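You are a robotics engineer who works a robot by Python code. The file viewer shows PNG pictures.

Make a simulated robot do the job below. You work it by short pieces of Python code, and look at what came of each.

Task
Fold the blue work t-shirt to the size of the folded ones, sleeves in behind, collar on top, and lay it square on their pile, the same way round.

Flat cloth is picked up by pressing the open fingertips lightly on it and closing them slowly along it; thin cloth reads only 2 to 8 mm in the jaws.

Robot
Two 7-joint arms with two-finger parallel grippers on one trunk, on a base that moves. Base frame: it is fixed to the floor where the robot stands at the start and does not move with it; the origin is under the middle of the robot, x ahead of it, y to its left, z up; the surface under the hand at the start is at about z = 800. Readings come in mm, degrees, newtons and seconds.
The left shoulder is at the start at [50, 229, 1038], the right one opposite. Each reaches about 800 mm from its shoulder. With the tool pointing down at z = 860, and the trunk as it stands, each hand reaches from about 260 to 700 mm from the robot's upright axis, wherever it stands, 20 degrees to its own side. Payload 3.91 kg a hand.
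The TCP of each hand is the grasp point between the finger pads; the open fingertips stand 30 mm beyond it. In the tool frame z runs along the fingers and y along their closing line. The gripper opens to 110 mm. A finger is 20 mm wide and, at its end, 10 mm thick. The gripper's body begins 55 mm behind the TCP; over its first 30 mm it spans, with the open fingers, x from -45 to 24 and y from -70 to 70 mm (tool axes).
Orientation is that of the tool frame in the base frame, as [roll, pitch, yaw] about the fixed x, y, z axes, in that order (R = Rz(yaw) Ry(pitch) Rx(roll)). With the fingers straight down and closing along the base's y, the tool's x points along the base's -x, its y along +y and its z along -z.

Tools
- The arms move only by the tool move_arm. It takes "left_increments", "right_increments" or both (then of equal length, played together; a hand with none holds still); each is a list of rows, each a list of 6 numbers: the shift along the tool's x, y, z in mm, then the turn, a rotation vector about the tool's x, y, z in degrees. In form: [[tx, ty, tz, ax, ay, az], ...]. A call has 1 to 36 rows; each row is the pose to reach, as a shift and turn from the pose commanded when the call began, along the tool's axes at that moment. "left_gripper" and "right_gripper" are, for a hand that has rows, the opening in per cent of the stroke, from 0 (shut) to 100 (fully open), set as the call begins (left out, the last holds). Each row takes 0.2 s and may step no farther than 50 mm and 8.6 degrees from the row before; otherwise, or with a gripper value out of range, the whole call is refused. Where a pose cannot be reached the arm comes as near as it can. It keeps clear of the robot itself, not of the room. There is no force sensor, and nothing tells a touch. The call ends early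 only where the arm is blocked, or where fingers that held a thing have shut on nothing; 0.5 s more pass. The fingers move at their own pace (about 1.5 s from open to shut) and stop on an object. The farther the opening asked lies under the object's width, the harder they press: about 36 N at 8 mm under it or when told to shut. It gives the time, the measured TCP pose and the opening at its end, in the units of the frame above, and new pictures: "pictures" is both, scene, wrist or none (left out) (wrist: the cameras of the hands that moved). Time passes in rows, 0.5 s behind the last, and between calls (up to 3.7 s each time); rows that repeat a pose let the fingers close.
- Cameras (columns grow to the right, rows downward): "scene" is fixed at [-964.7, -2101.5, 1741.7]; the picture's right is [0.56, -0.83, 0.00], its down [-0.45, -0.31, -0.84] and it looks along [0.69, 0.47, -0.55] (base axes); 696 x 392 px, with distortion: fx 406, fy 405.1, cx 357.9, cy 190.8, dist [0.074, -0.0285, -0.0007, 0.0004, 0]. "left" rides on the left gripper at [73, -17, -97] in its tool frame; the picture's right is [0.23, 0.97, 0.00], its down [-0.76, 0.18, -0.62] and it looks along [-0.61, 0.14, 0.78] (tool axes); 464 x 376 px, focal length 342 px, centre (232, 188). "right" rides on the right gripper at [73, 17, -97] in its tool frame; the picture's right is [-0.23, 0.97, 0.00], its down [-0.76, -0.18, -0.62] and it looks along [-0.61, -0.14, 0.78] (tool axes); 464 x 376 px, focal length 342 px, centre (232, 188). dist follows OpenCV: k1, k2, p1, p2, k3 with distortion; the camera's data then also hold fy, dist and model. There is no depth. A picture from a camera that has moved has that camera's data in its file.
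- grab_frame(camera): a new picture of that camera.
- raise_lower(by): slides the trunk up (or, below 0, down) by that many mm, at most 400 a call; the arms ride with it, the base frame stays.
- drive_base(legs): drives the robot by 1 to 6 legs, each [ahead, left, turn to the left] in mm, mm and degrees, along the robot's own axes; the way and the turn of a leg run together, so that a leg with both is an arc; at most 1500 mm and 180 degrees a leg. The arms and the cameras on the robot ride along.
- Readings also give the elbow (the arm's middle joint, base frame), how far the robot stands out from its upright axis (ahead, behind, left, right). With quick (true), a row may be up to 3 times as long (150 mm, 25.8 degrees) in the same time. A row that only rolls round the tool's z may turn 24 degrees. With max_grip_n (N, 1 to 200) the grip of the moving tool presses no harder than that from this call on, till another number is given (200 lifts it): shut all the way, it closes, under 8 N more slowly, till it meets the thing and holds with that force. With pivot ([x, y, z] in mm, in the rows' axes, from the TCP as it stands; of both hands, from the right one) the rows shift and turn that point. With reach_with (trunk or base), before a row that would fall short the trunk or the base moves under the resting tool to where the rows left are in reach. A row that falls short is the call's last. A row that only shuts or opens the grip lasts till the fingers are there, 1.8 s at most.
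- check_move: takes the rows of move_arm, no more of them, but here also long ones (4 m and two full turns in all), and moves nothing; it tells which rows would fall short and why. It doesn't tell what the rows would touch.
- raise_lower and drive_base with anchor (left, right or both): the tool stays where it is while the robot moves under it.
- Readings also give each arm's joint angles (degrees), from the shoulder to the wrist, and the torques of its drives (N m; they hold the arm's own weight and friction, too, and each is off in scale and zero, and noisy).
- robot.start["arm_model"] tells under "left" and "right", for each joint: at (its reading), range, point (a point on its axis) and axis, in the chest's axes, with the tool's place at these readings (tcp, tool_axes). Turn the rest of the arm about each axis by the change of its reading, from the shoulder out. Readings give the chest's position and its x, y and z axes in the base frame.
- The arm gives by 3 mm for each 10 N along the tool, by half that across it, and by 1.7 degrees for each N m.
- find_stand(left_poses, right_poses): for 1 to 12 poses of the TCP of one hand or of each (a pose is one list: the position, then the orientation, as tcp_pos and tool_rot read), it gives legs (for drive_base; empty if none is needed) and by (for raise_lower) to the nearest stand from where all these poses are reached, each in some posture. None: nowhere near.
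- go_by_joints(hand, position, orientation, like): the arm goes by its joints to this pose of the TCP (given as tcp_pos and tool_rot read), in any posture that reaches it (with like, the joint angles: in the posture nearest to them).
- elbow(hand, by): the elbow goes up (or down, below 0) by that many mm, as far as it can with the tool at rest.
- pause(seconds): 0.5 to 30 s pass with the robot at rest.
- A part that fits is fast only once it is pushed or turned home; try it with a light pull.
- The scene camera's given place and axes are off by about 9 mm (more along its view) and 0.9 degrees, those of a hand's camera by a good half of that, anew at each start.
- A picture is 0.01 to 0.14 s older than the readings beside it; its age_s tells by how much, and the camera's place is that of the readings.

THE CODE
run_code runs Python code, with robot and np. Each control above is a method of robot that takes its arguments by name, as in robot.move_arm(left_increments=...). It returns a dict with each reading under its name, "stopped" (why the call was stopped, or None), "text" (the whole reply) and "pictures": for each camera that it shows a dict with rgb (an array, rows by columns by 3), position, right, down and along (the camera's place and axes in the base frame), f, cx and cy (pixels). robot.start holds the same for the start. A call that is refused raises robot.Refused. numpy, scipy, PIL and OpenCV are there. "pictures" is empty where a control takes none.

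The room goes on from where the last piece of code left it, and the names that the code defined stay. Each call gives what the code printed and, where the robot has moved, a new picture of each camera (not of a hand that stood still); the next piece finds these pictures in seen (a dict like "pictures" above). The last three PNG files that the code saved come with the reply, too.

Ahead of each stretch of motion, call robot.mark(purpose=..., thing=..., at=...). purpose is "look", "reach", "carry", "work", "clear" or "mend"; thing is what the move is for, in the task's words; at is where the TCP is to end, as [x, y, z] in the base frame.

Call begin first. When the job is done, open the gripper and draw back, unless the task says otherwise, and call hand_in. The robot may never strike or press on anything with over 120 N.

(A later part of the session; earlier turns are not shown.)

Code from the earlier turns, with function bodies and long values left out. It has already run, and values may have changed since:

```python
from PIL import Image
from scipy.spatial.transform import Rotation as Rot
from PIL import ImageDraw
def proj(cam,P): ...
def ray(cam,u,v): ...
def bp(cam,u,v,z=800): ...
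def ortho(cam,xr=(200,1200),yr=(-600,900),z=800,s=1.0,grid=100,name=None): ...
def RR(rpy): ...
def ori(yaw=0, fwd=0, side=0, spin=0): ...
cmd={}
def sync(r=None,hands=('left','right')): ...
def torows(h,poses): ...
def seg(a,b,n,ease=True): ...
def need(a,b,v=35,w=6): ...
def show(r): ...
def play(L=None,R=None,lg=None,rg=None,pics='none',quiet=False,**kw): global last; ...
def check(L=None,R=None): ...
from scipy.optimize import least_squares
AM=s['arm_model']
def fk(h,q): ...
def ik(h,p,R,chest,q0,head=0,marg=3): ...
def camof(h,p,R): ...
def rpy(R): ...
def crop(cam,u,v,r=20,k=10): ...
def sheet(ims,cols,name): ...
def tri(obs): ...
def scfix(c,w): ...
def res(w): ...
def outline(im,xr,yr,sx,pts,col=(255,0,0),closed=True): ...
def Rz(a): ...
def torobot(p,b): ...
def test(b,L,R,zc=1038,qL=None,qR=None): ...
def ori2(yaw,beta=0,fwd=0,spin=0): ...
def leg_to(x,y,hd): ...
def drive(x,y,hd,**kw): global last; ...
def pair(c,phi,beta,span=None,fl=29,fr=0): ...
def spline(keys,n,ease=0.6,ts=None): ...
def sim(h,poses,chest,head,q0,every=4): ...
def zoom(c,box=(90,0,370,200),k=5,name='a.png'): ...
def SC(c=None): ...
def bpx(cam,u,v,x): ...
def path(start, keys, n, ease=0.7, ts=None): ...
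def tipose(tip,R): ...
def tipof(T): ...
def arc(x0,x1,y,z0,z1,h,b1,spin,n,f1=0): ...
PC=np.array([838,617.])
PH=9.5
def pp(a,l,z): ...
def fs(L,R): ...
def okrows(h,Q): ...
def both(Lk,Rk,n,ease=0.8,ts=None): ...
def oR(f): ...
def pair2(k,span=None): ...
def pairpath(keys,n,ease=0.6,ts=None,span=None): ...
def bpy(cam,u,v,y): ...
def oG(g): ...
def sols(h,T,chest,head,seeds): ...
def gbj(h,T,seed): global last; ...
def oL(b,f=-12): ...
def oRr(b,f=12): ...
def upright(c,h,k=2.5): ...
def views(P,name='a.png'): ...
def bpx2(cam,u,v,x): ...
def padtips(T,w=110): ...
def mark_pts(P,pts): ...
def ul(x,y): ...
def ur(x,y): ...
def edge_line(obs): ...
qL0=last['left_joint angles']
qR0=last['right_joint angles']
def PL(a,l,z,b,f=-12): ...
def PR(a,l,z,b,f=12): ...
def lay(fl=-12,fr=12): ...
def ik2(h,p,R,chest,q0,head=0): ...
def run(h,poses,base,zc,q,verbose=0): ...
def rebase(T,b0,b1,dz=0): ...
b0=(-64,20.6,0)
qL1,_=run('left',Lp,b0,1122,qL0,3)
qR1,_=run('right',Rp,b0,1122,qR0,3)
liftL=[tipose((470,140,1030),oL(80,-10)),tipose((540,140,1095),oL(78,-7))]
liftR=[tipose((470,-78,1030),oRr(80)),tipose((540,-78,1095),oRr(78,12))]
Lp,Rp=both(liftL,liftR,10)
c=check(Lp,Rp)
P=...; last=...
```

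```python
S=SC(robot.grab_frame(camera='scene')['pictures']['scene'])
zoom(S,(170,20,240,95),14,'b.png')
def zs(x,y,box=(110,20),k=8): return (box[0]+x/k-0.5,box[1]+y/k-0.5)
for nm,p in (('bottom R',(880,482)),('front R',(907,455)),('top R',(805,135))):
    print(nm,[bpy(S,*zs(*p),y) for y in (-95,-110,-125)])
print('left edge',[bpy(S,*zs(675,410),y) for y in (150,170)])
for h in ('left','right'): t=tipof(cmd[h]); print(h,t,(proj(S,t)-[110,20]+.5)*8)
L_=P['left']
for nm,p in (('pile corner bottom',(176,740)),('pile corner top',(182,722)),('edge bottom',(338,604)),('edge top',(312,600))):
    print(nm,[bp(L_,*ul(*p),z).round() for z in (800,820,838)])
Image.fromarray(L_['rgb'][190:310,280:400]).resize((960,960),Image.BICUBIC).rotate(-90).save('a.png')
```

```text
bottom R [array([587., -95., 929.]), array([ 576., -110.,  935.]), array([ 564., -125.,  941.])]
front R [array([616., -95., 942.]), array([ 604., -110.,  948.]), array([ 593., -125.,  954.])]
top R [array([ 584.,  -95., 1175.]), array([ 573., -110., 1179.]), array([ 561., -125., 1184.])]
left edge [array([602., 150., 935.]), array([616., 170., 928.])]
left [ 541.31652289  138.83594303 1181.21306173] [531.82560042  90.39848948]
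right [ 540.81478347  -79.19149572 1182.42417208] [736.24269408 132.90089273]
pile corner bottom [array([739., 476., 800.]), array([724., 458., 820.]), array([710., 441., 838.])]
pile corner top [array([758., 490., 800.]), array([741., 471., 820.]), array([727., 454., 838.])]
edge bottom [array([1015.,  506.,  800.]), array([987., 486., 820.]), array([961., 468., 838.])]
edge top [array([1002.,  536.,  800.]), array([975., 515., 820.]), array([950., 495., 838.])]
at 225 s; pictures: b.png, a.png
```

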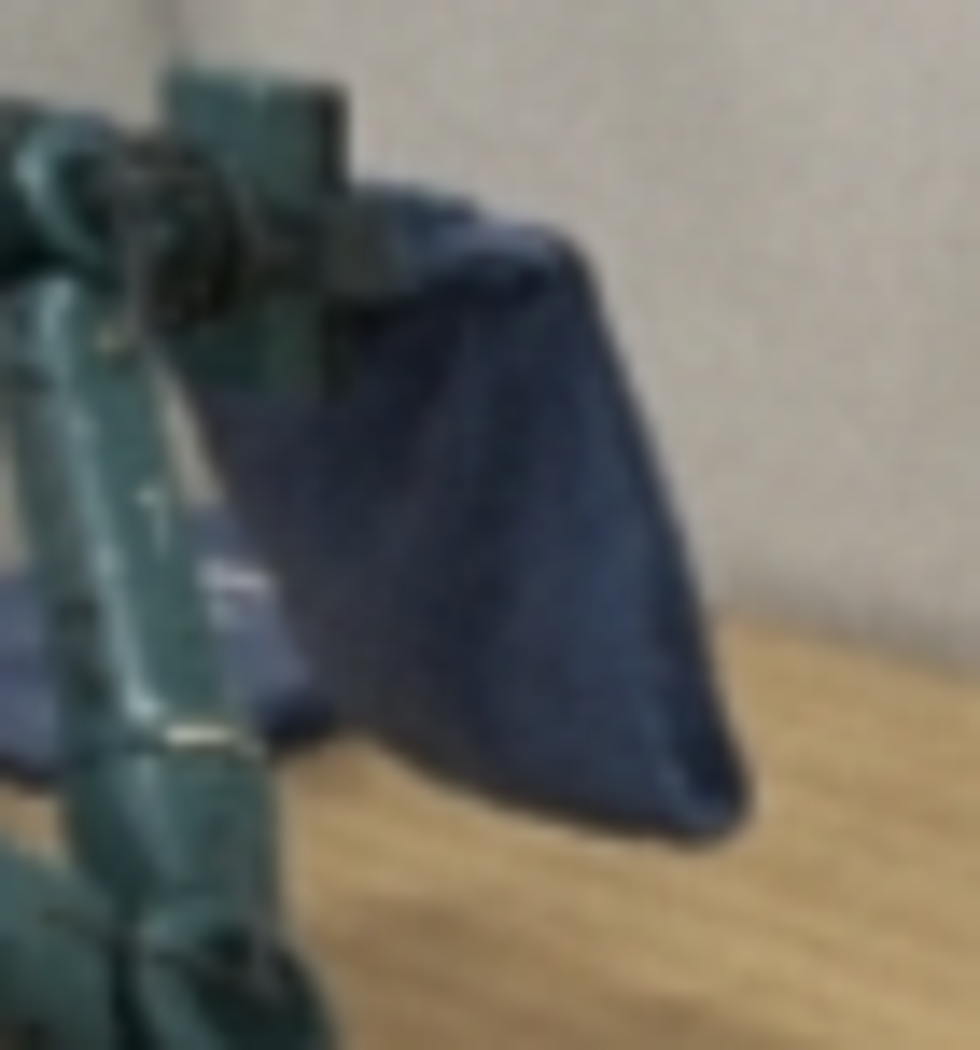

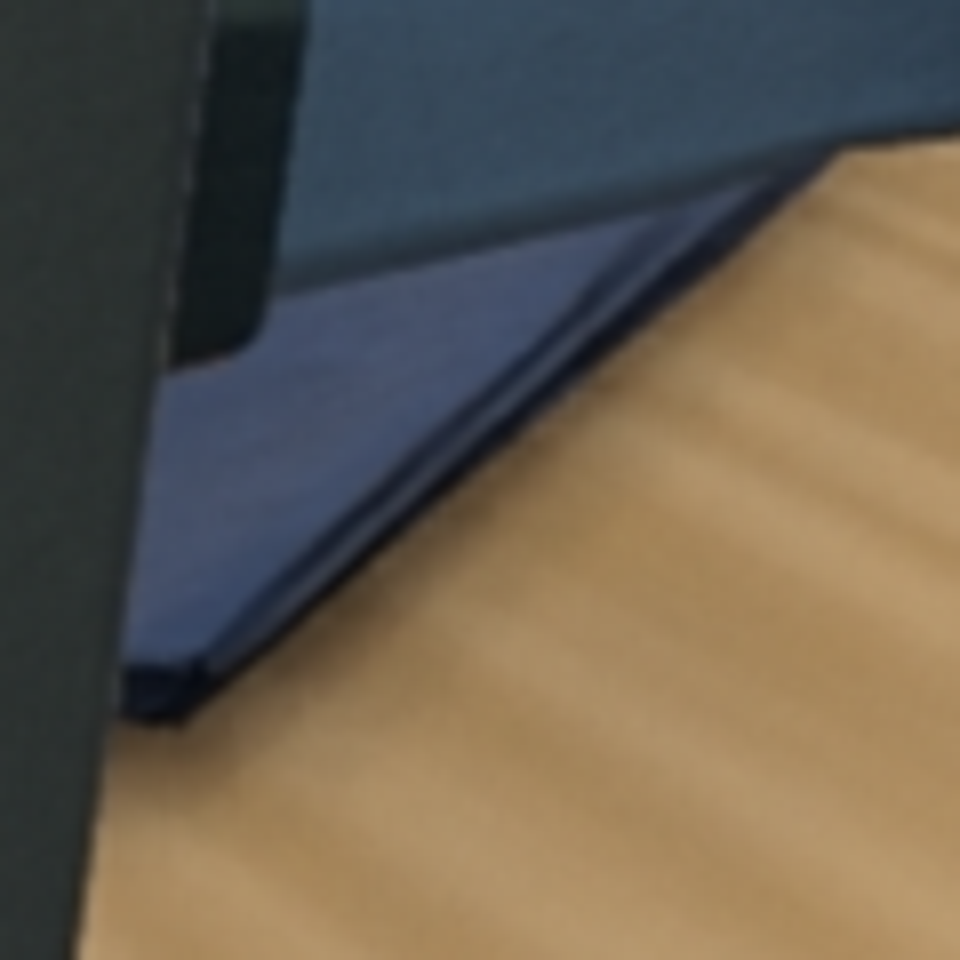

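```python
print(bp(S,227.6,97.3,812).round())
def lay2(fl=-7,fr=12):
    ks=[(130,1095,78),(50,1066,76),(-10,1026,73),(-58,976,70),(-92,915,67),(-108,858,64)]
    return [PL(a,109,z,b,fl) for a,z,b in ks],[PR(a,-109,z,b,fr) for a,z,b in ks]
base=(190,385,12); Ls,Rs=lay2()
for h,S_,q in (('left',Ls,last['left_joint angles']),('right',Rs,last['right_joint angles'])):
    T=rebase(cmd[h],b0,base)
    run(h,seg(T,S_[0],6)+path(S_[0],S_[1:],12,0),base,1210,q,6)
r=drive(*base)
print(r['stands out'])
```

```text
[617. -99. 812.]
   left [ 919.  745. 1101.] [ 60  15 -31  55  23 -29 104] e0/0 elb [ 440.  745. 1073.] wr [ 733.  737. 1140.]
   left [ 767.  719. 1022.] [ 29  26 -24  99  12 -45 116] e0/0 elb [313. 779. 973.] wr [ 586.  713. 1080.]
   left [686. 706. 871.] [  8  27 -23 100   4 -36 120] e0/0 elb [221. 761. 935.] wr [515. 701. 954.]
   right [ 957.  520. 1101.] [ 62  -6 -32  47  -9 -32 127] e0/0 elb [ 552.  270. 1081.] wr [ 784.  451. 1140.]
   right [ 805.  495. 1022.] [ 33   2 -36  92 -15 -54 129] e0/0 elb [465. 211. 959.] wr [ 637.  427. 1079.]
   right [724. 481. 871.] [ 15   4 -39  92 -25 -46 137] e0/0 elb [380. 182. 914.] wr [566. 415. 952.]
leg [291.2 336.5  12. ]
left [730.2, 628.4, 1189.0] [-102.0, -1.3, -84.9] w 7.8 j [43.7, 15.6, -28.5, 116.9, 1.8, -76.2, 121.3] elb [393.2, 742.9, 1004.0]
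right [776.8, 405.6, 1189.6] [101.6, -3.0, 113.5] w 7.8 j [43.2, 14.7, -27.5, 116.6, 5.8, -73.3, 119.5] elb [517.1, 154.1, 1001.0]
stopped None base [190.9, 394.2, 12.2] chest [191.3, 389.5, 1209.6] t 228.7
[610.0, 300.0, 370.0, 360.0]
at 229 s; pictures: scene, right, left
```

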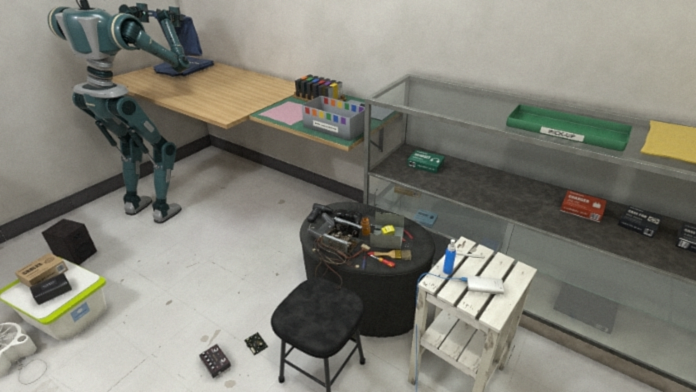

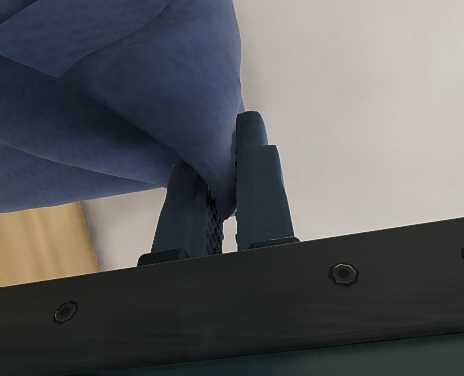

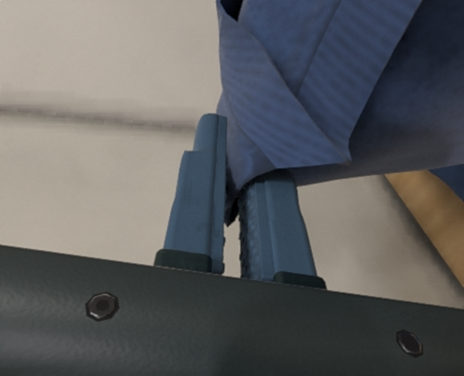

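```python
L_=seen['left']; R_=seen['right']
sheet([crop(L_,430,190,40,10),crop(R_,50,230,40,10)],2,'a.png')
zoom(seen['scene'],(130,0,230,90),12,'b.png')
for nm,p in (('table corner',(386,175)),('wall edge',(462,283))): print(nm,bp(L_,*p,800).round())
for nm,p in (('pile',(427,171)),('pile2',(463,211))): print(nm,[bp(L_,*p,z).round() for z in (820,838)])
print('back wall',bp(R_,79,203,800).round(),bp(R_,100,270,800).round())
for a,l in ((175,137),(175,-137),(100,137)): print(pp(a,l,838).round(),proj(L_,pp(a,l,838)).round())
```

```text
table corner [1008.  848.  800.]
wall edge [805. 848. 800.]
pile [array([939., 777., 820.]), array([926., 767., 838.])]
pile2 [array([863., 774., 820.]), array([853., 764., 838.])]
back wall [1104.  314.  800.] [1105.  188.  800.]
[988. 781. 838.] [397. 150.]
[1033.  511.  838.] [525. -76.]
[914. 769. 838.] [431. 178.]
at 229 s; pictures: a.png, b.png
```

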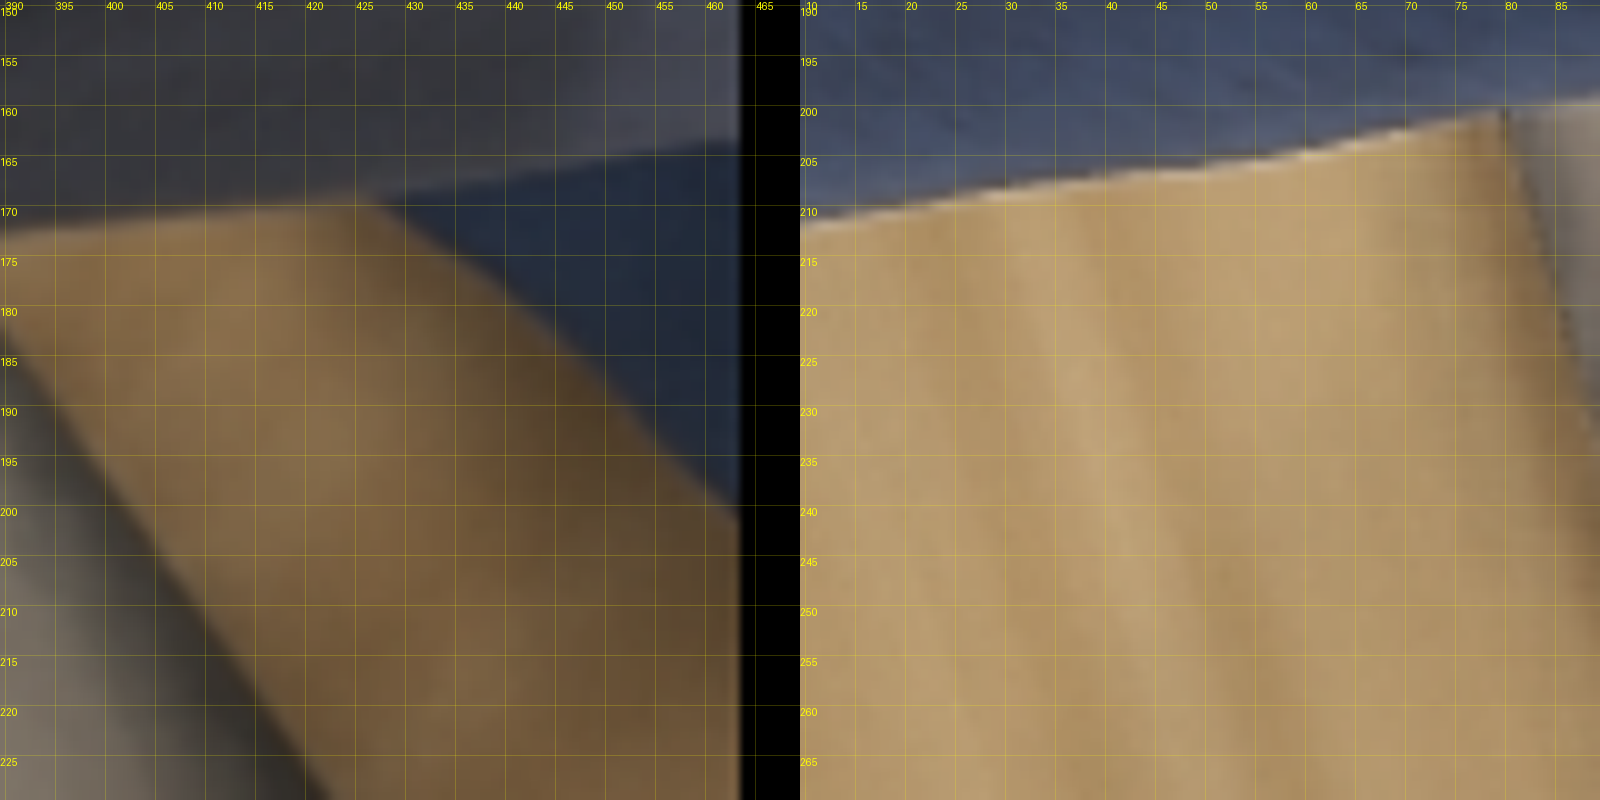

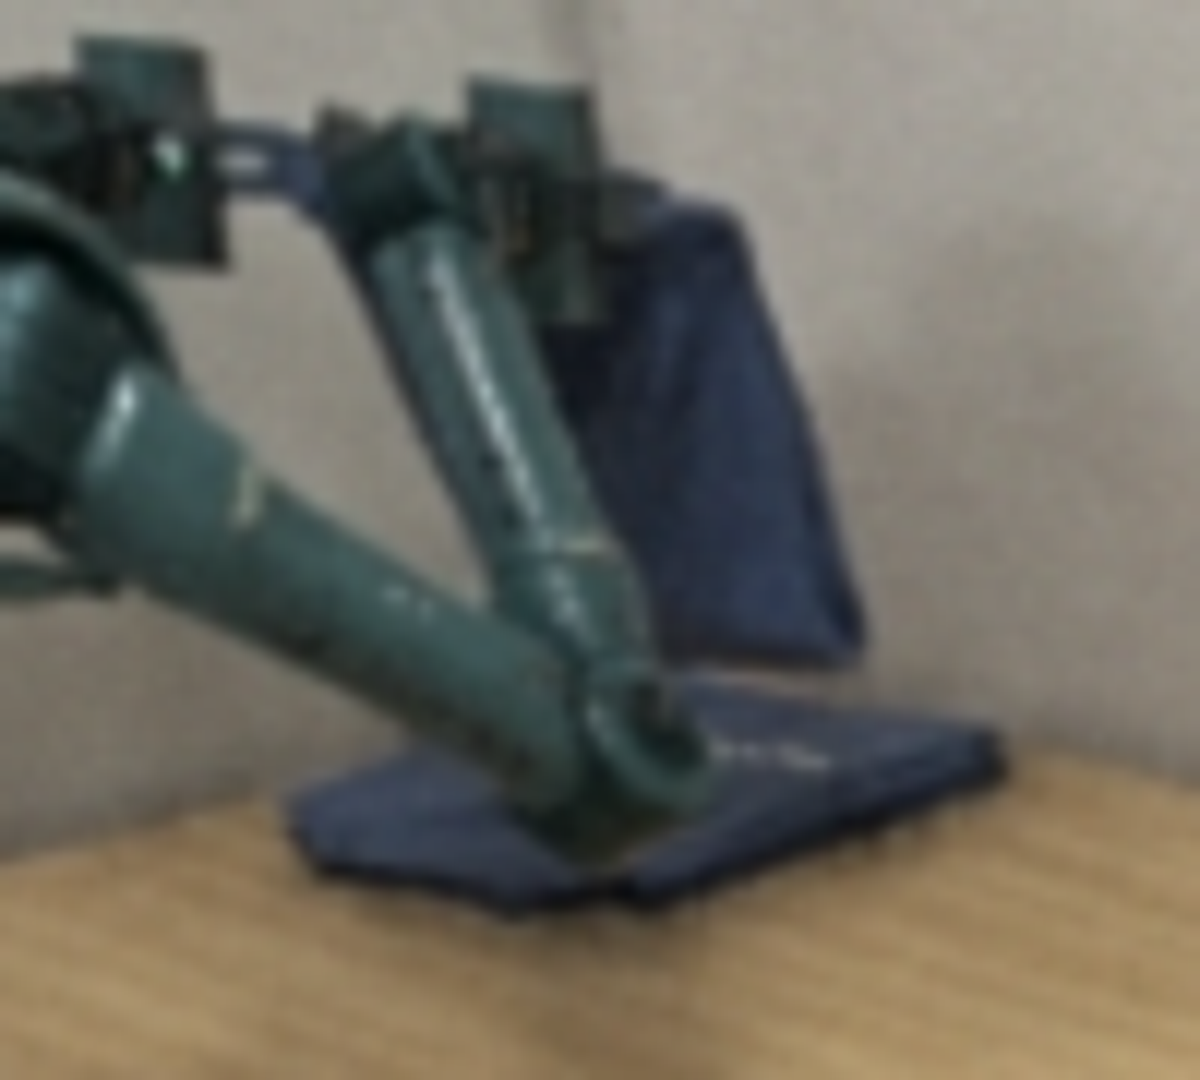

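```python
base=(191.3,389.5,12.2)
def lay2(fl=-7,fr=12,bs=(78,76,73,70,67,64),l0=-2):
    ks=[(130,1095),(50,1066),(-10,1026),(-58,976),(-92,915),(-108,858)]
    return [PL(a,l0+109,z,b,fl) for (a,z),b in zip(ks,bs)],[PR(a,l0-109,z,b,fr) for (a,z),b in zip(ks,bs)]
for fl in (-7,-3,0):
  for bs in ((78,76,73,70,67,64),(80,80,79,76,72,66)):
    Ls,Rs=lay2(fl,12,bs)
    q,o=run('left',seg(cmd['left'],Ls[0],6)+path(Ls[0],Ls[1:],12,0),base,1210,np.array(last['left_joint angles']))
    print(fl,bs,[int(k[4][1]) for k in o],max(k[2] for k in o))
```

```text
-7 (78, 76, 73, 70, 67, 64) [746, 751, 753, 753, 750, 746, 756, 763, 769, 774, 777, 779, 779, 778, 775, 772, 767, 762] 0.003526607251500117
-7 (80, 80, 79, 76, 72, 66) [746, 751, 753, 753, 750, 747, 756, 762, 766, 768, 768, 768, 767, 765, 761, 757, 755, 754] 0.0035218527938517008
-3 (78, 76, 73, 70, 67, 64) [745, 748, 748, 746, 741, 735, 745, 753, 759, 764, 767, 769, 770, 769, 766, 762, 758, 752] 0.002975798614141531
-3 (80, 80, 79, 76, 72, 66) [745, 748, 748, 746, 740, 735, 744, 750, 754, 757, 758, 757, 757, 755, 751, 748, 745, 744] 0.002966774018888792
0 (78, 76, 73, 70, 67, 64) [744, 746, 745, 741, 734, 727, 737, 745, 751, 756, 759, 762, 762, 762, 759, 756, 752, 746] 0.0028702093833373197
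0 (80, 80, 79, 76, 72, 66) [745, 746, 745, 740, 733, 726, 736, 742, 746, 749, 750, 750, 750, 748, 745, 742, 739, 738] 0.0028757400316256508
at 229 s; pictures: none, as the robot has not moved
```

```python
l0=-2
HL=PL(128,l0+109,1112,80,-4); HR=PR(128,l0-109,1112,80,12)
ML=PL(60,l0+95,1158,79,-5); MR=PR(60,l0-123,1158,79,12)
print(Rz(-PH).apply(tipof(cmd['left'])-np.r_[PC,0]),Rz(-PH).apply(tipof(cmd['right'])-np.r_[PC,0]))
Lp,Rp=both([HL],[HR],13,1.0)
c=check(Lp,Rp)
if 'every row' in c['text']:
    r=play(Lp,Rp,pics='both'); print(r['stands out'])
    zoom(r['pictures']['scene'],(140,5,240,90),12,'b.png')
```

```text
[ -75.19295884   26.64341998 1182.76425471] [ -66.81378906 -190.98411137 1183.57592947]
every row is in reach
left [916.7, 741.1, 1116.2] [-100.0, -0.8, -84.7] w 7.8 j [58.2, 12.8, -27.8, 59.2, 12.4, -31.3, 109.7] elb [442.0, 739.1, 1065.0]
right [955.5, 518.6, 1116.3] [99.8, -2.0, 111.5] w 7.8 j [60.9, -4.7, -30.2, 51.5, -9.0, -32.7, 124.9] elb [552.1, 269.0, 1075.1]
stopped None base [191.0, 394.5, 12.2] chest [191.4, 390.3, 1209.7] t 233.3
[820.0, 300.0, 360.0, 300.0]
at 233 s; pictures: scene, right, left, b.png
```

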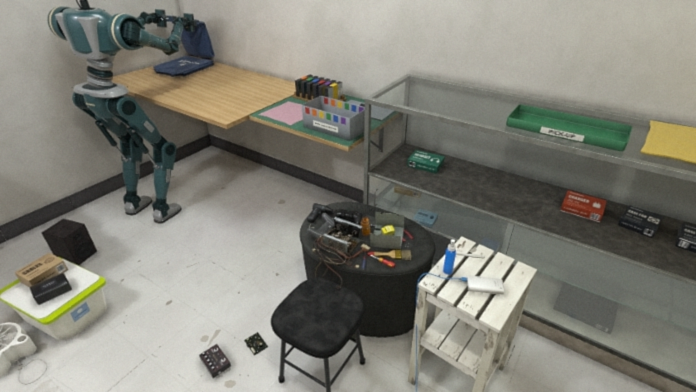

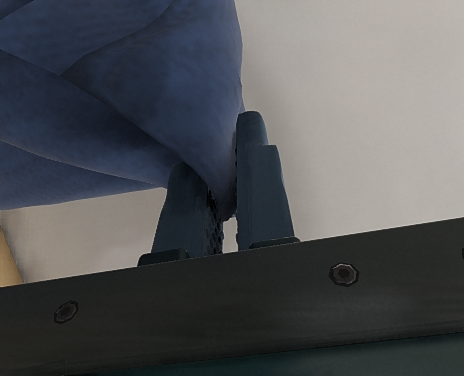

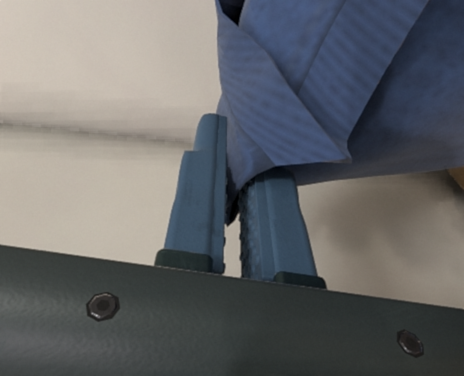

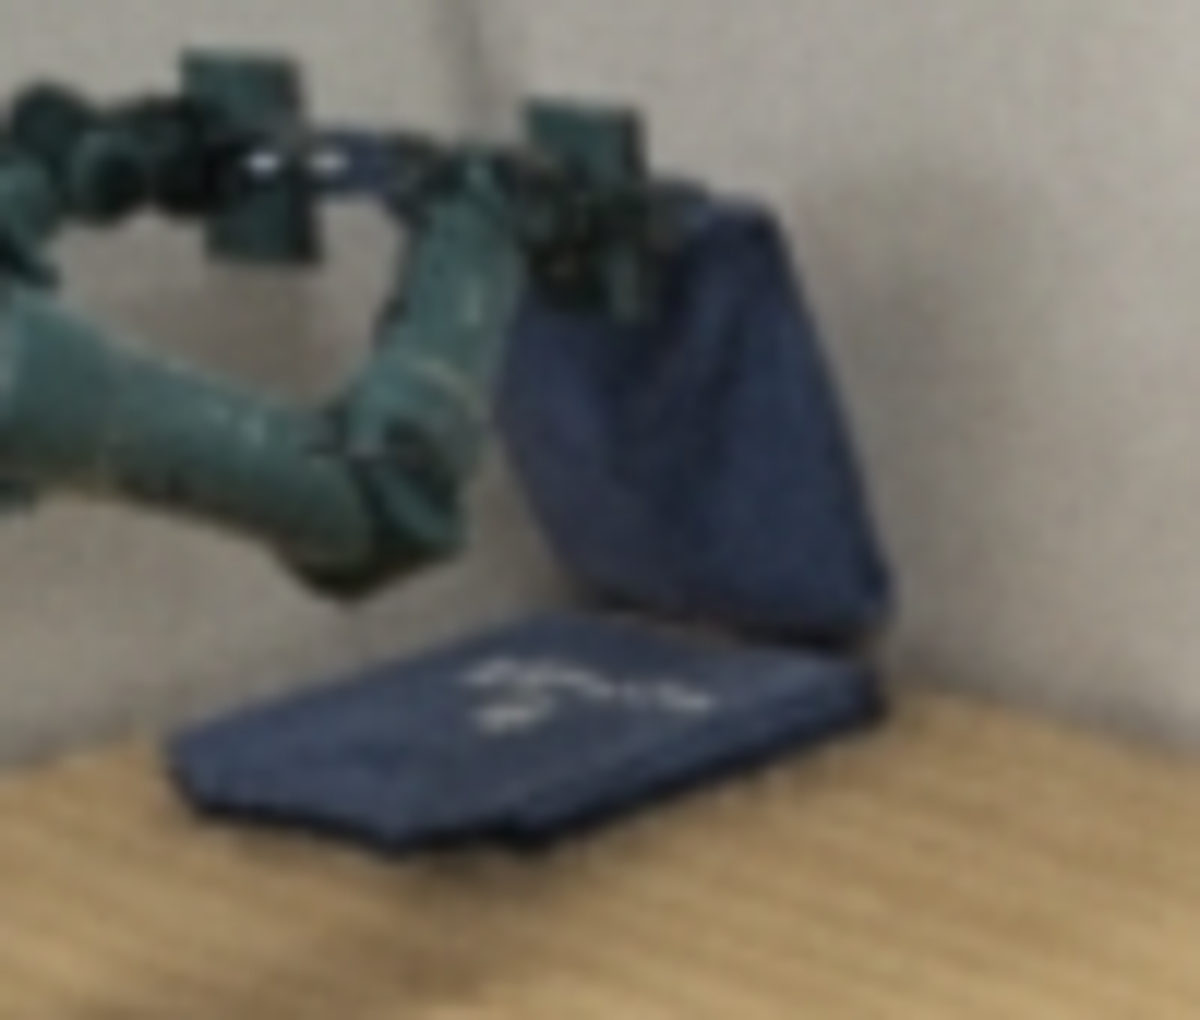

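```python
fr=[robot.grab_frame(camera='scene')['pictures']['scene'] for i in range(1)]
S=SC(fr[0])
def topile(p): q=Rz(-PH).apply(np.asarray(p,float)-np.r_[PC,0]); return q
def bpl(cam,u,v,l):
    d=Rz(-PH).apply(ray(cam,u,v)); o=topile(cam['position']); return (o+d*(l-o[1])/d[1]).round()
Z=lambda x,y: zs(x,y,(140,5),12)
for nm,p,ls in (('R bottom',(860,640),(-125,-140)),('R front',(893,600),(-125,-140)),('L bottom',(590,592),(110,135)),('L side',(500,420),(135,150)),('mid bottom',(720,622),(0,)),('pile RF',(880,672),(-138,)),('pile LF',(545,612),(133,))):
    print(nm,[bpl(S,*Z(*p),l) for l in ls])
for h in ('left','right'): t=tipof(cmd[h]); print(h,(proj(S,t)-[140,5]+.5)*12)
im=Image.fromarray(S['rgb'][5:90,140:240]).resize((1200,1020),Image.BICUBIC); im=Image.eval(im,lambda v:min(255,int(v*1.6))); d=ImageDraw.Draw(im)
for z,col in ((838,'red'),(860,'yellow')):
    pts=[tuple((proj(S,pp(a,l,z))-[140,5]+.5)*12) for a,l in ((-135,-140),(175,-140),(175,133),(-135,133))]
    d.line(pts,fill=col)
im.save('b.png')
```

```text
R bottom [array([ 179., -125.,  854.]), array([ 163., -140.,  860.])]
R front [array([ 214., -125.,  870.]), array([ 198., -140.,  875.])]
L bottom [array([202., 110., 849.]), array([227., 135., 840.])]
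L side [array([188., 135., 955.]), array([202., 150., 950.])]
mid bottom [array([194.,   0., 846.])]
pile RF [array([ 176., -138.,  837.])]
pile LF [array([184., 133., 838.])]
left [394.38792783 170.99411399]
right [685.93589432 207.87786544]
at 234 s; pictures: b.png
```

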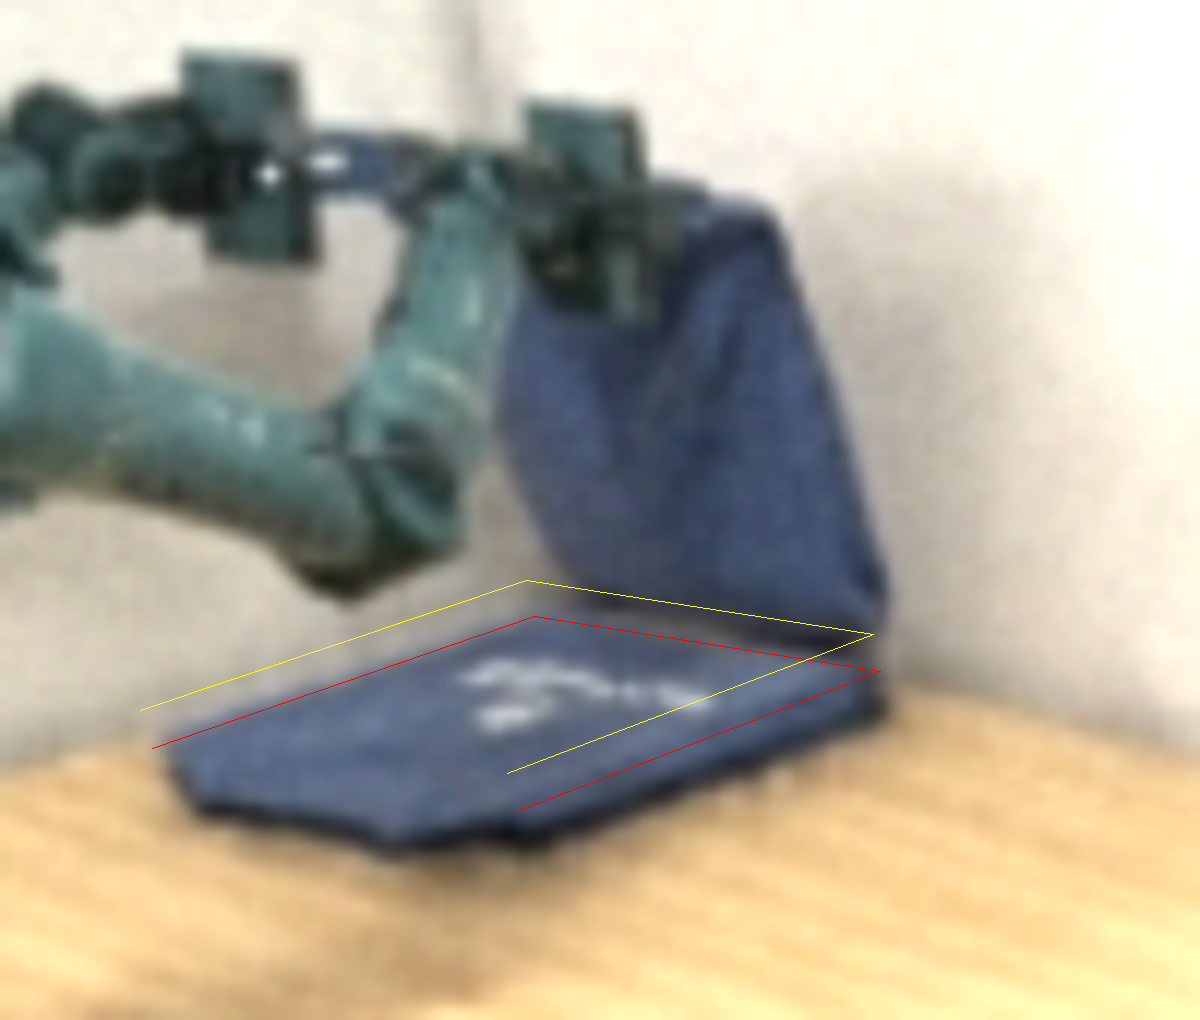

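```python
l0=-2
kR=[(114,1090,80),(62,1060,80),(8,1012,79),(-36,962,76)]
kL=[(104,1094,80),(49,1064,80),(-7,1016,79),(-52,965,76)]
Lp,Rp=both([PL(a,l0+109,z,b,-4) for a,z,b in kL],[PR(a,l0-109,z,b,12) for a,z,b in kR],14,0.8)
c=check(Lp,Rp)
if 'every row' in c['text']:
    r=play(Lp,Rp,pics='both'); print(r['stands out'])
    views(r['pictures'],'a.png')
def pileview(cam,name='b.png',box=(130,20,230,95),k=12,zz=(838,)):
    S=SC(cam); im=Image.fromarray(S['rgb'][box[1]:box[3],box[0]:box[2]]).resize(((box[2]-box[0])*k,(box[3]-box[1])*k),Image.BICUBIC); im=Image.eval(im,lambda v:min(255,int(v*1.4))); d=ImageDraw.Draw(im)
    for z in zz:
        pts=[tuple((proj(S,pp(a,l,z))-[box[0],box[1]]+.5)*k) for a,l in ((-175,-73),(-135,-140),(175,-140),(175,133),(-135,133),(-175,69))]
        d.line(pts,fill='red' if z<840 else 'yellow')
    im.save(name)
pileview(r['pictures']['scene'])
```

```text
every row is in reach
left [739.2, 711.3, 972.2] [-103.7, -1.1, -84.4] w 7.4 j [17.1, 21.9, -21.4, 101.7, -3.5, -37.3, 121.3] elb [270.9, 752.0, 938.2]
right [793.9, 491.3, 968.7] [103.6, -3.0, 111.1] w 7.8 j [24.3, 1.7, -34.3, 90.2, -25.3, -42.1, 132.6] elb [426.9, 208.0, 934.1]
stopped None base [191.0, 394.5, 12.2] chest [191.4, 390.4, 1209.5] t 236.9
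[640.0, 300.0, 410.0, 300.0]
at 237 s; pictures: scene, right, left, a.png, b.png
```

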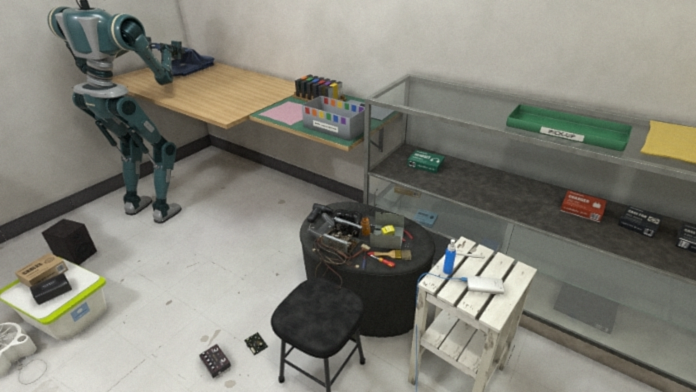

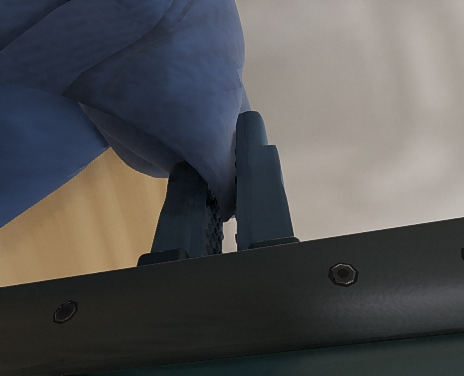

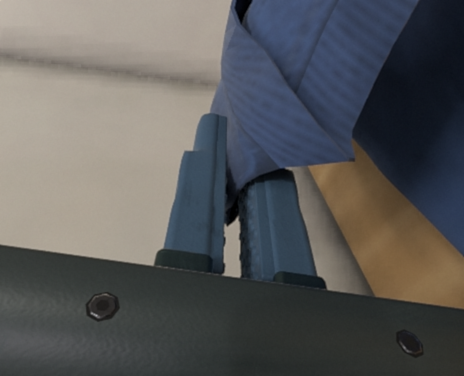

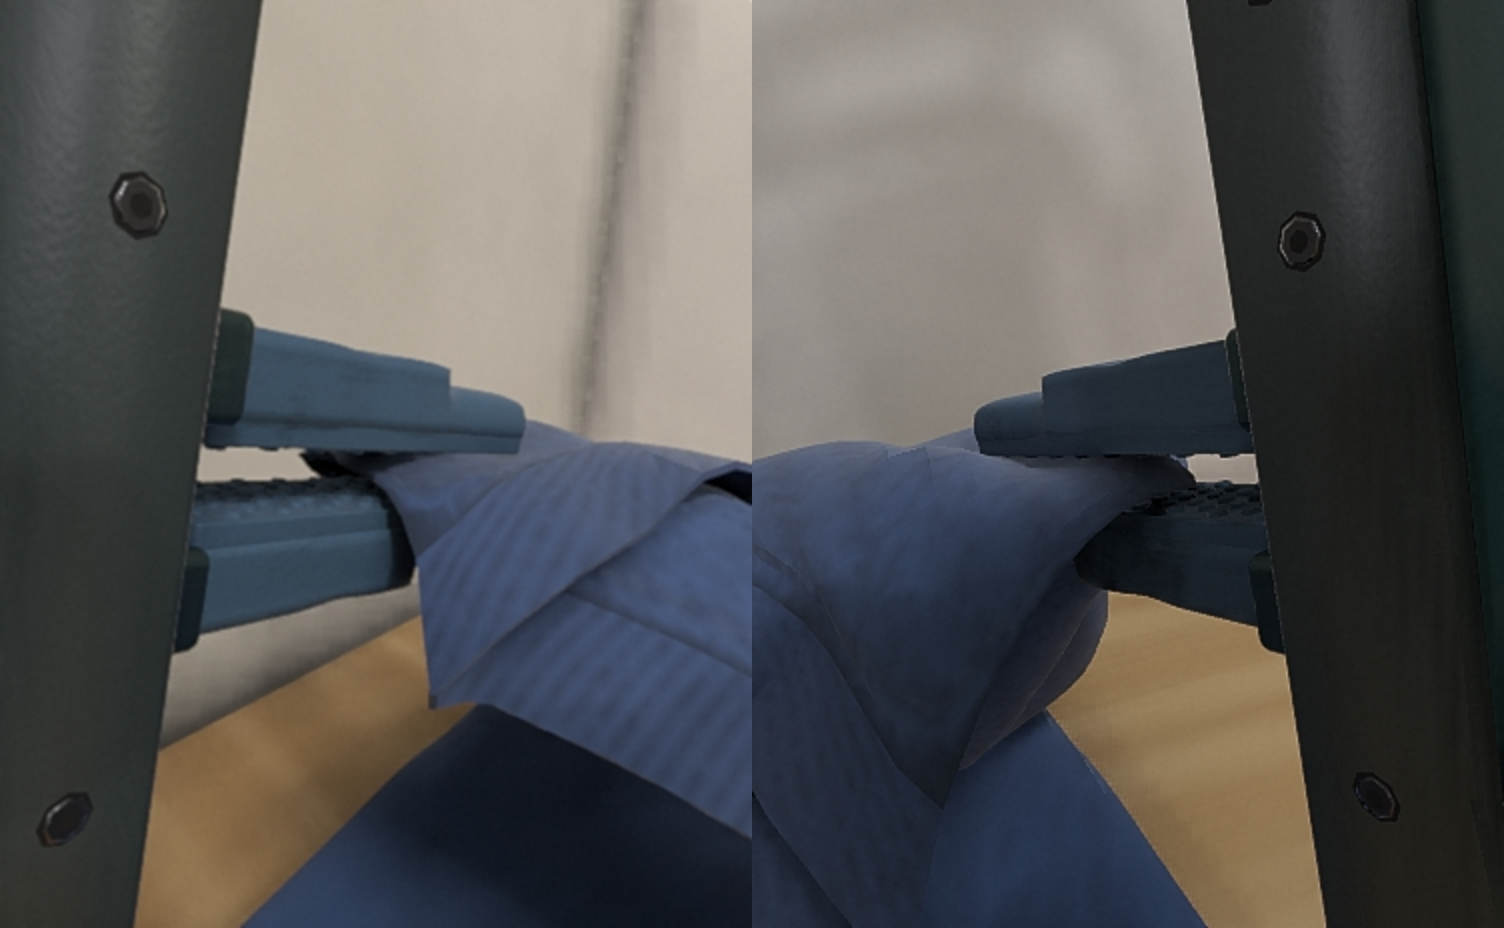

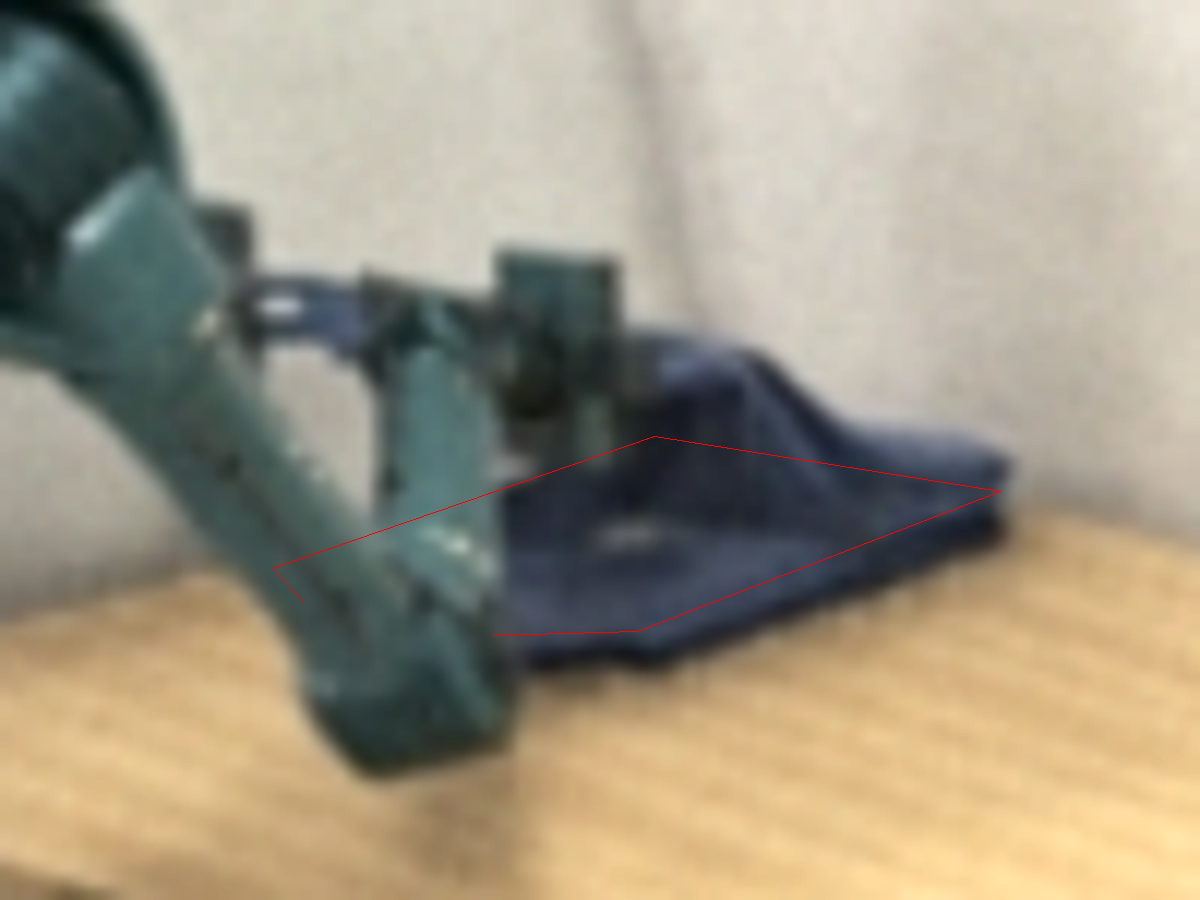

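```python
S=SC(r['pictures']['scene']); Z=lambda x,y: zs(x,y,(130,20),12)
for nm,p,ls in (('fold R',(1016,468),(-125,-138)),('pile RF',(1006,520),(-138,)),('hem side',(850,520),(-125,-138)),('top edge',(900,425),(-60,0))):
    print(nm,[bpl(S,*Z(*p),l) for l in ls])
L_=r['pictures']['left']; R_=r['pictures']['right']
for p in ((484,706),(400,772),(242,927)): print('L',topile(bp(L_,*ul(*p),832)).round())
for p in ((1047,712),(1110,787),(1207,927)): print('R',[topile(bp(R_,*ur(*p),z)).round() for z in (820,832)])
```

```text
fold R [array([ 208., -125.,  842.]), array([ 194., -138.,  847.])]
pile RF [array([ 176., -138.,  820.])]
hem side [array([  61., -125.,  848.]), array([  47., -138.,  853.])]
top edge [array([186., -60., 866.]), array([249.,   0., 843.])]
L [ 35. 137. 832.]
L [-15. 144. 832.]
L [-88. 146. 832.]
R [array([  53., -135.,  820.]), array([  40., -130.,  832.])]
R [array([   5., -139.,  820.]), array([  -6., -134.,  832.])]
R [array([ -54., -139.,  820.]), array([ -61., -135.,  832.])]
at 237 s; pictures: none, as the robot has not moved
```

```python
l0=2
kR=[(-72,932,71),(-100,914,66)]
kL=[(-88,933,71),(-116,914,66)]
Lp,Rp=both([PL(a,l0+109,z,b,-4) for a,z,b in kL],[PR(a,l0-109,z,b,12) for a,z,b in kR],7,0.8)
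q,o=run('left',Lp,base,1210,np.array(last['left_joint angles'])); print([int(k[4][1]) for k in o])
q,o=run('right',Rp,base,1210,np.array(last['right_joint angles'])); print([k[4].round().tolist() for k in o[-1:]])
c=check(Lp,Rp)
if 'every row' in c['text']:
    r=play(Lp,Rp,pics='both'); print(r['stands out'])
    views(r['pictures'],'a.png'); pileview(r['pictures']['scene'])
```

```text
[752, 754, 756, 758, 761, 763, 764]
[[388.0, 194.0, 916.0]]
every row is in reach
left [677.0, 704.5, 926.1] [-113.9, -1.8, -84.3] w 7.4 j [8.1, 26.9, -21.7, 110.9, 0.4, -45.8, 122.2] elb [221.1, 767.0, 934.9]
right [731.9, 484.5, 925.4] [113.6, -4.9, 110.4] w 7.8 j [16.2, 2.9, -36.9, 99.2, -21.8, -52.1, 130.9] elb [389.0, 194.0, 916.0]
stopped None base [191.0, 394.5, 12.2] chest [191.4, 390.3, 1209.3] t 239.2
[580.0, 300.0, 430.0, 300.0]
at 239 s; pictures: scene, right, left, a.png, b.png
```

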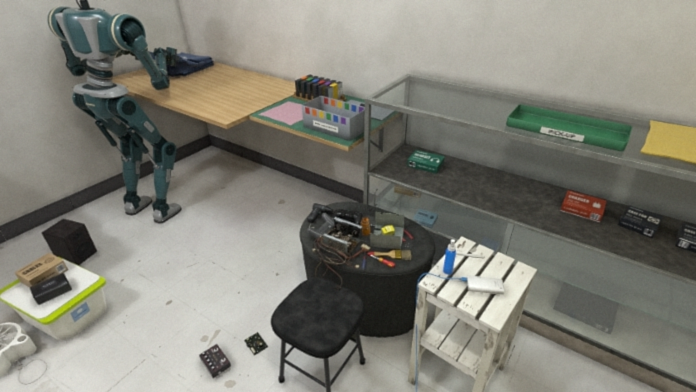

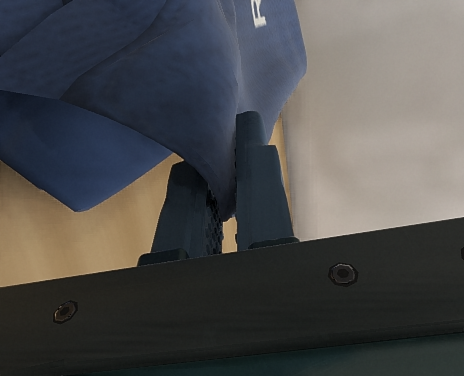

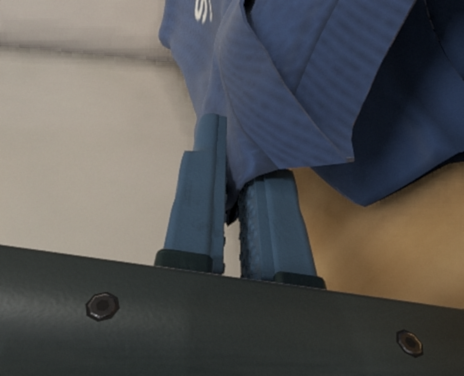

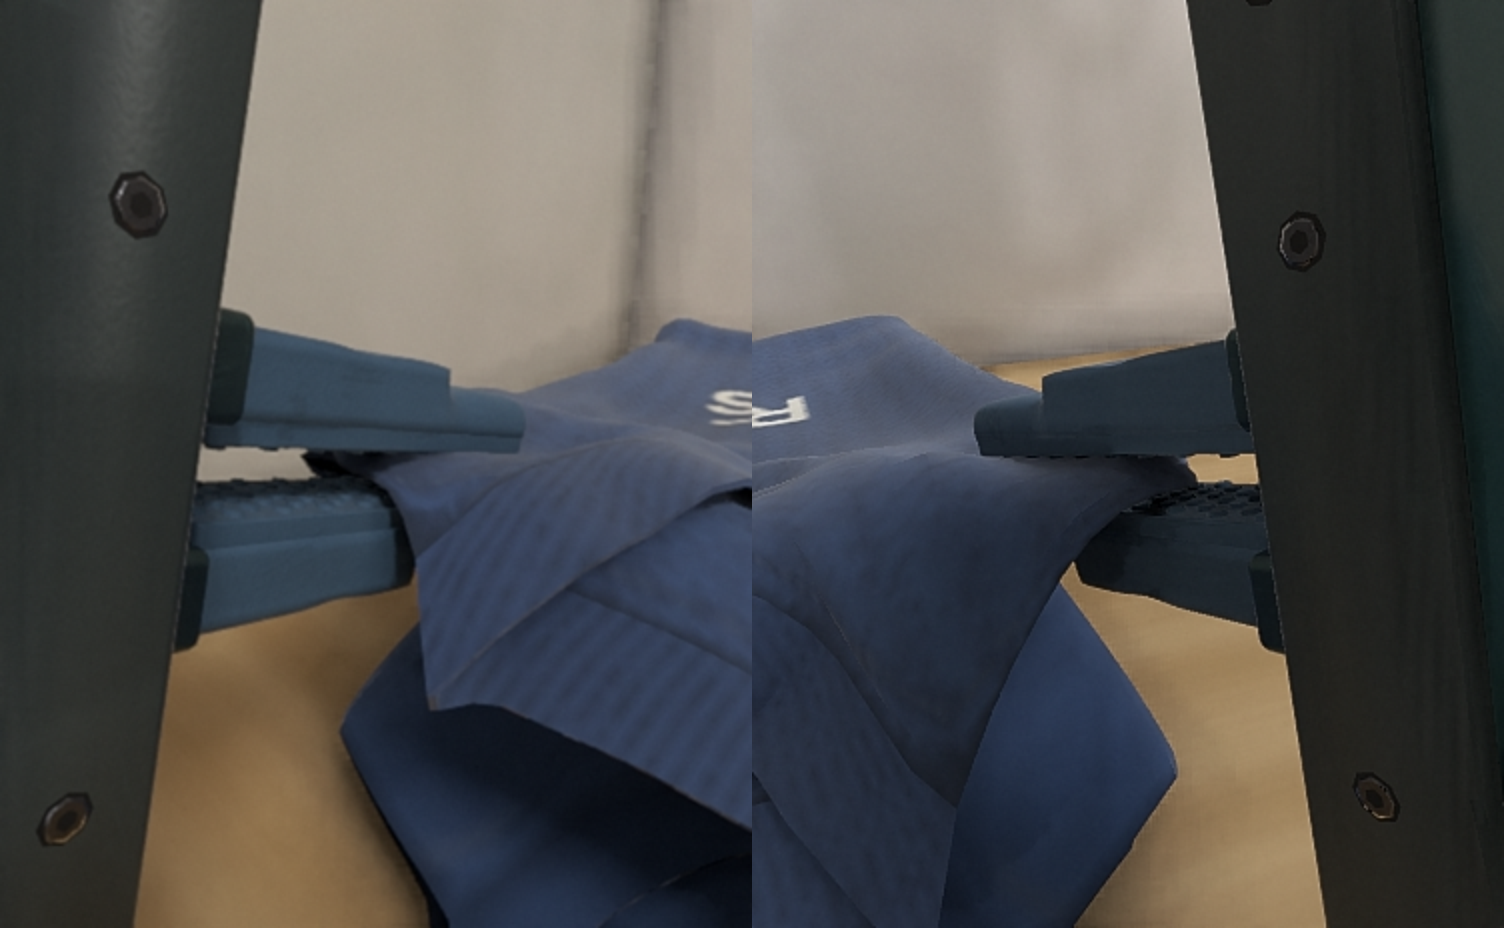

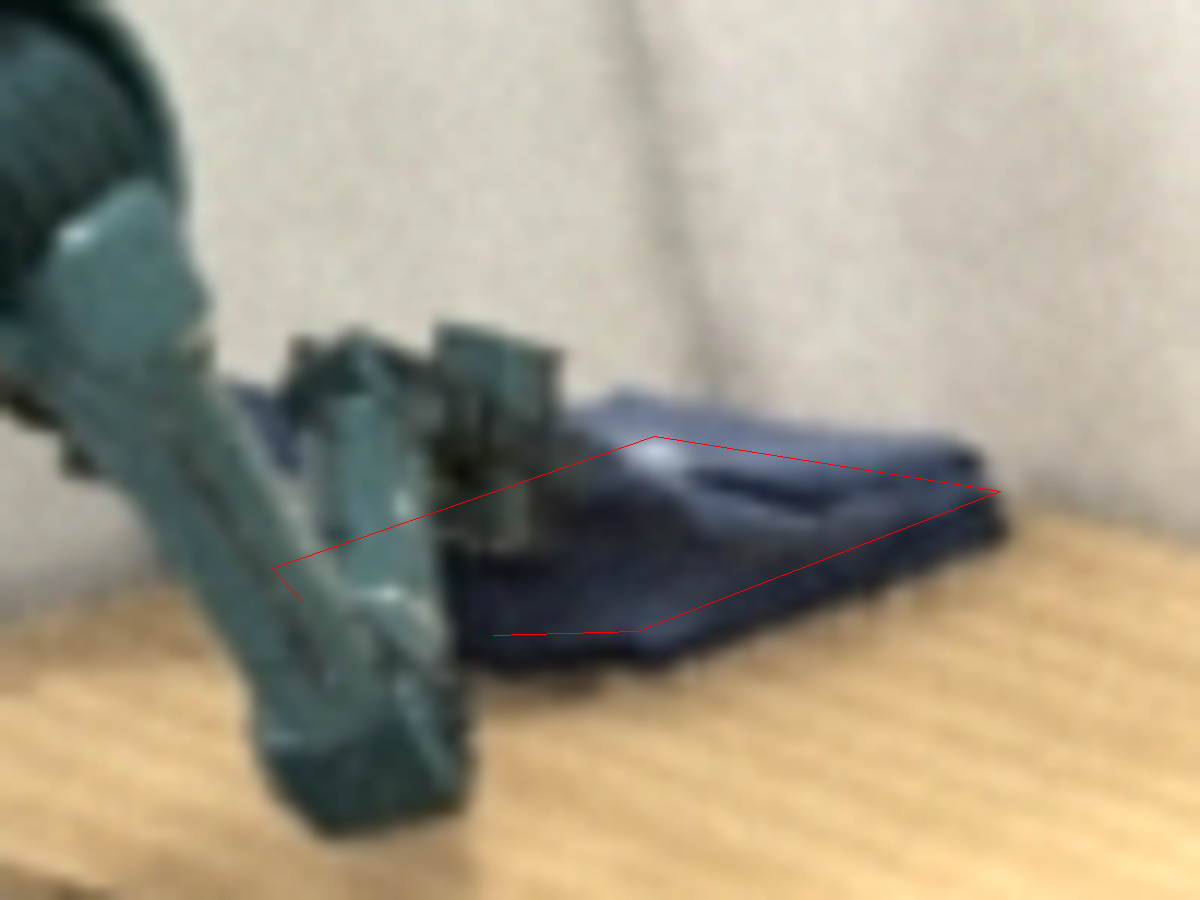

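```python
S=SC(r['pictures']['scene']); Z=lambda x,y: zs(x,y,(130,20),12)
for nm,p,ls in (('fold R',(985,462),(-115,-125,-138)),('fold L',(622,390),(120,135))):
    print(nm,[bpl(S,*Z(*p),l) for l in ls])
L_=r['pictures']['left']; R_=r['pictures']['right']; PH1=r['pictures']
for p in ((342,733),(418,625),(447,925),(745,860)): print('L pile',[topile(bp(L_,*ul(*p),z)).round() for z in (825,835)])
for p in ((1177,775),(1062,582),(1077,925)): print('R pile',[topile(bp(R_,*ur(*p),z)).round() for z in (825,835)])
print('fold L',[topile(bp(L_,*ul(675,321),z)).round() for z in (860,870,880)],[bpl(L_,*ul(675,321),l) for l in (120,135)])
print('fold R',[topile(bp(R_,*ur(897,317),z)).round() for z in (860,870,880)],[bpl(R_,*ur(897,317),l) for l in (-110,-125)])
print(tri([(L_,*ul(675,321)),(S,*Z(622,390))]),topile(tri([(L_,*ul(675,321)),(S,*Z(622,390))])[0]))
print(tri([(R_,*ur(897,317)),(S,*Z(968,442))]),topile(tri([(R_,*ur(897,317)),(S,*Z(968,442))])[0]))
```

```text
fold R [array([ 193., -115.,  848.]), array([ 183., -125.,  852.]), array([ 169., -138.,  857.])]
fold L [array([145., 120., 875.]), array([160., 135., 870.])]
L pile [array([-132.,  144.,  825.]), array([-138.,  138.,  835.])]
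L pile [array([-82., 151., 825.]), array([-92., 144., 835.])]
L pile [array([-160.,   93.,  825.]), array([-164.,   90.,  835.])]
L pile [array([-110.,   44.,  825.]), array([-117.,   44.,  835.])]
R pile [array([-126., -133.,  825.]), array([-132., -129.,  835.])]
R pile [array([ -39., -139.,  825.]), array([ -50., -134.,  835.])]
R pile [array([-146.,  -94.,  825.]), array([-151.,  -92.,  835.])]
fold L [array([183., 143., 860.]), array([150., 136., 870.]), array([116., 128., 880.])] [array([ 83., 120., 890.]), array([147., 135., 871.])]
fold R [array([ 187., -137.,  860.]), array([ 154., -131.,  870.]), array([ 122., -125.,  880.])] [array([  41., -110.,  905.]), array([ 122., -125.,  880.])]
(array([975.7, 780.7, 867.5]), [[-1.3, -0.1], [0.0, 0.2]]) [162.82982041 138.72789764 867.5       ]
(array([1021.2,  513.4,  868.5]), [[1.1, -0.3], [-0.0, 0.2]]) [ 163.58859023 -132.41590971  868.5       ]
at 239 s; pictures: none, as the robot has not moved
```

```python
l0=3
kR=[(-100,892,66),(-91,872,65),(-78,855,64)]
kL=[(-116,892,66),(-110,872,65),(-102,855,64)]
Lp,Rp=both([PL(a,l0+109,z,b,-4) for a,z,b in kL],[PR(a,l0-109,z,b,12) for a,z,b in kR],7,0.8)
c=check(Lp,Rp)
if 'every row' in c['text']:
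    r=play(Lp,Rp,pics='both'); print(r['stands out'])
    views(r['pictures'],'a.png'); pileview(r['pictures']['scene'])
```

```text
every row is in reach
left [690.1, 707.5, 868.7] [-115.6, -1.9, -84.1] w 7.4 j [8.2, 23.7, -22.8, 100.0, -2.0, -37.7, 122.2] elb [226.0, 752.2, 928.0]
right [752.9, 490.0, 869.8] [115.2, -5.0, 110.3] w 7.8 j [17.1, 1.0, -35.3, 86.5, -23.8, -42.8, 133.7] elb [391.0, 204.8, 918.0]
stopped None base [191.0, 394.5, 12.2] chest [190.9, 389.9, 1209.3] t 244.0
[600.0, 300.0, 420.0, 300.0]
at 244 s; pictures: scene, right, left, a.png, b.png
```

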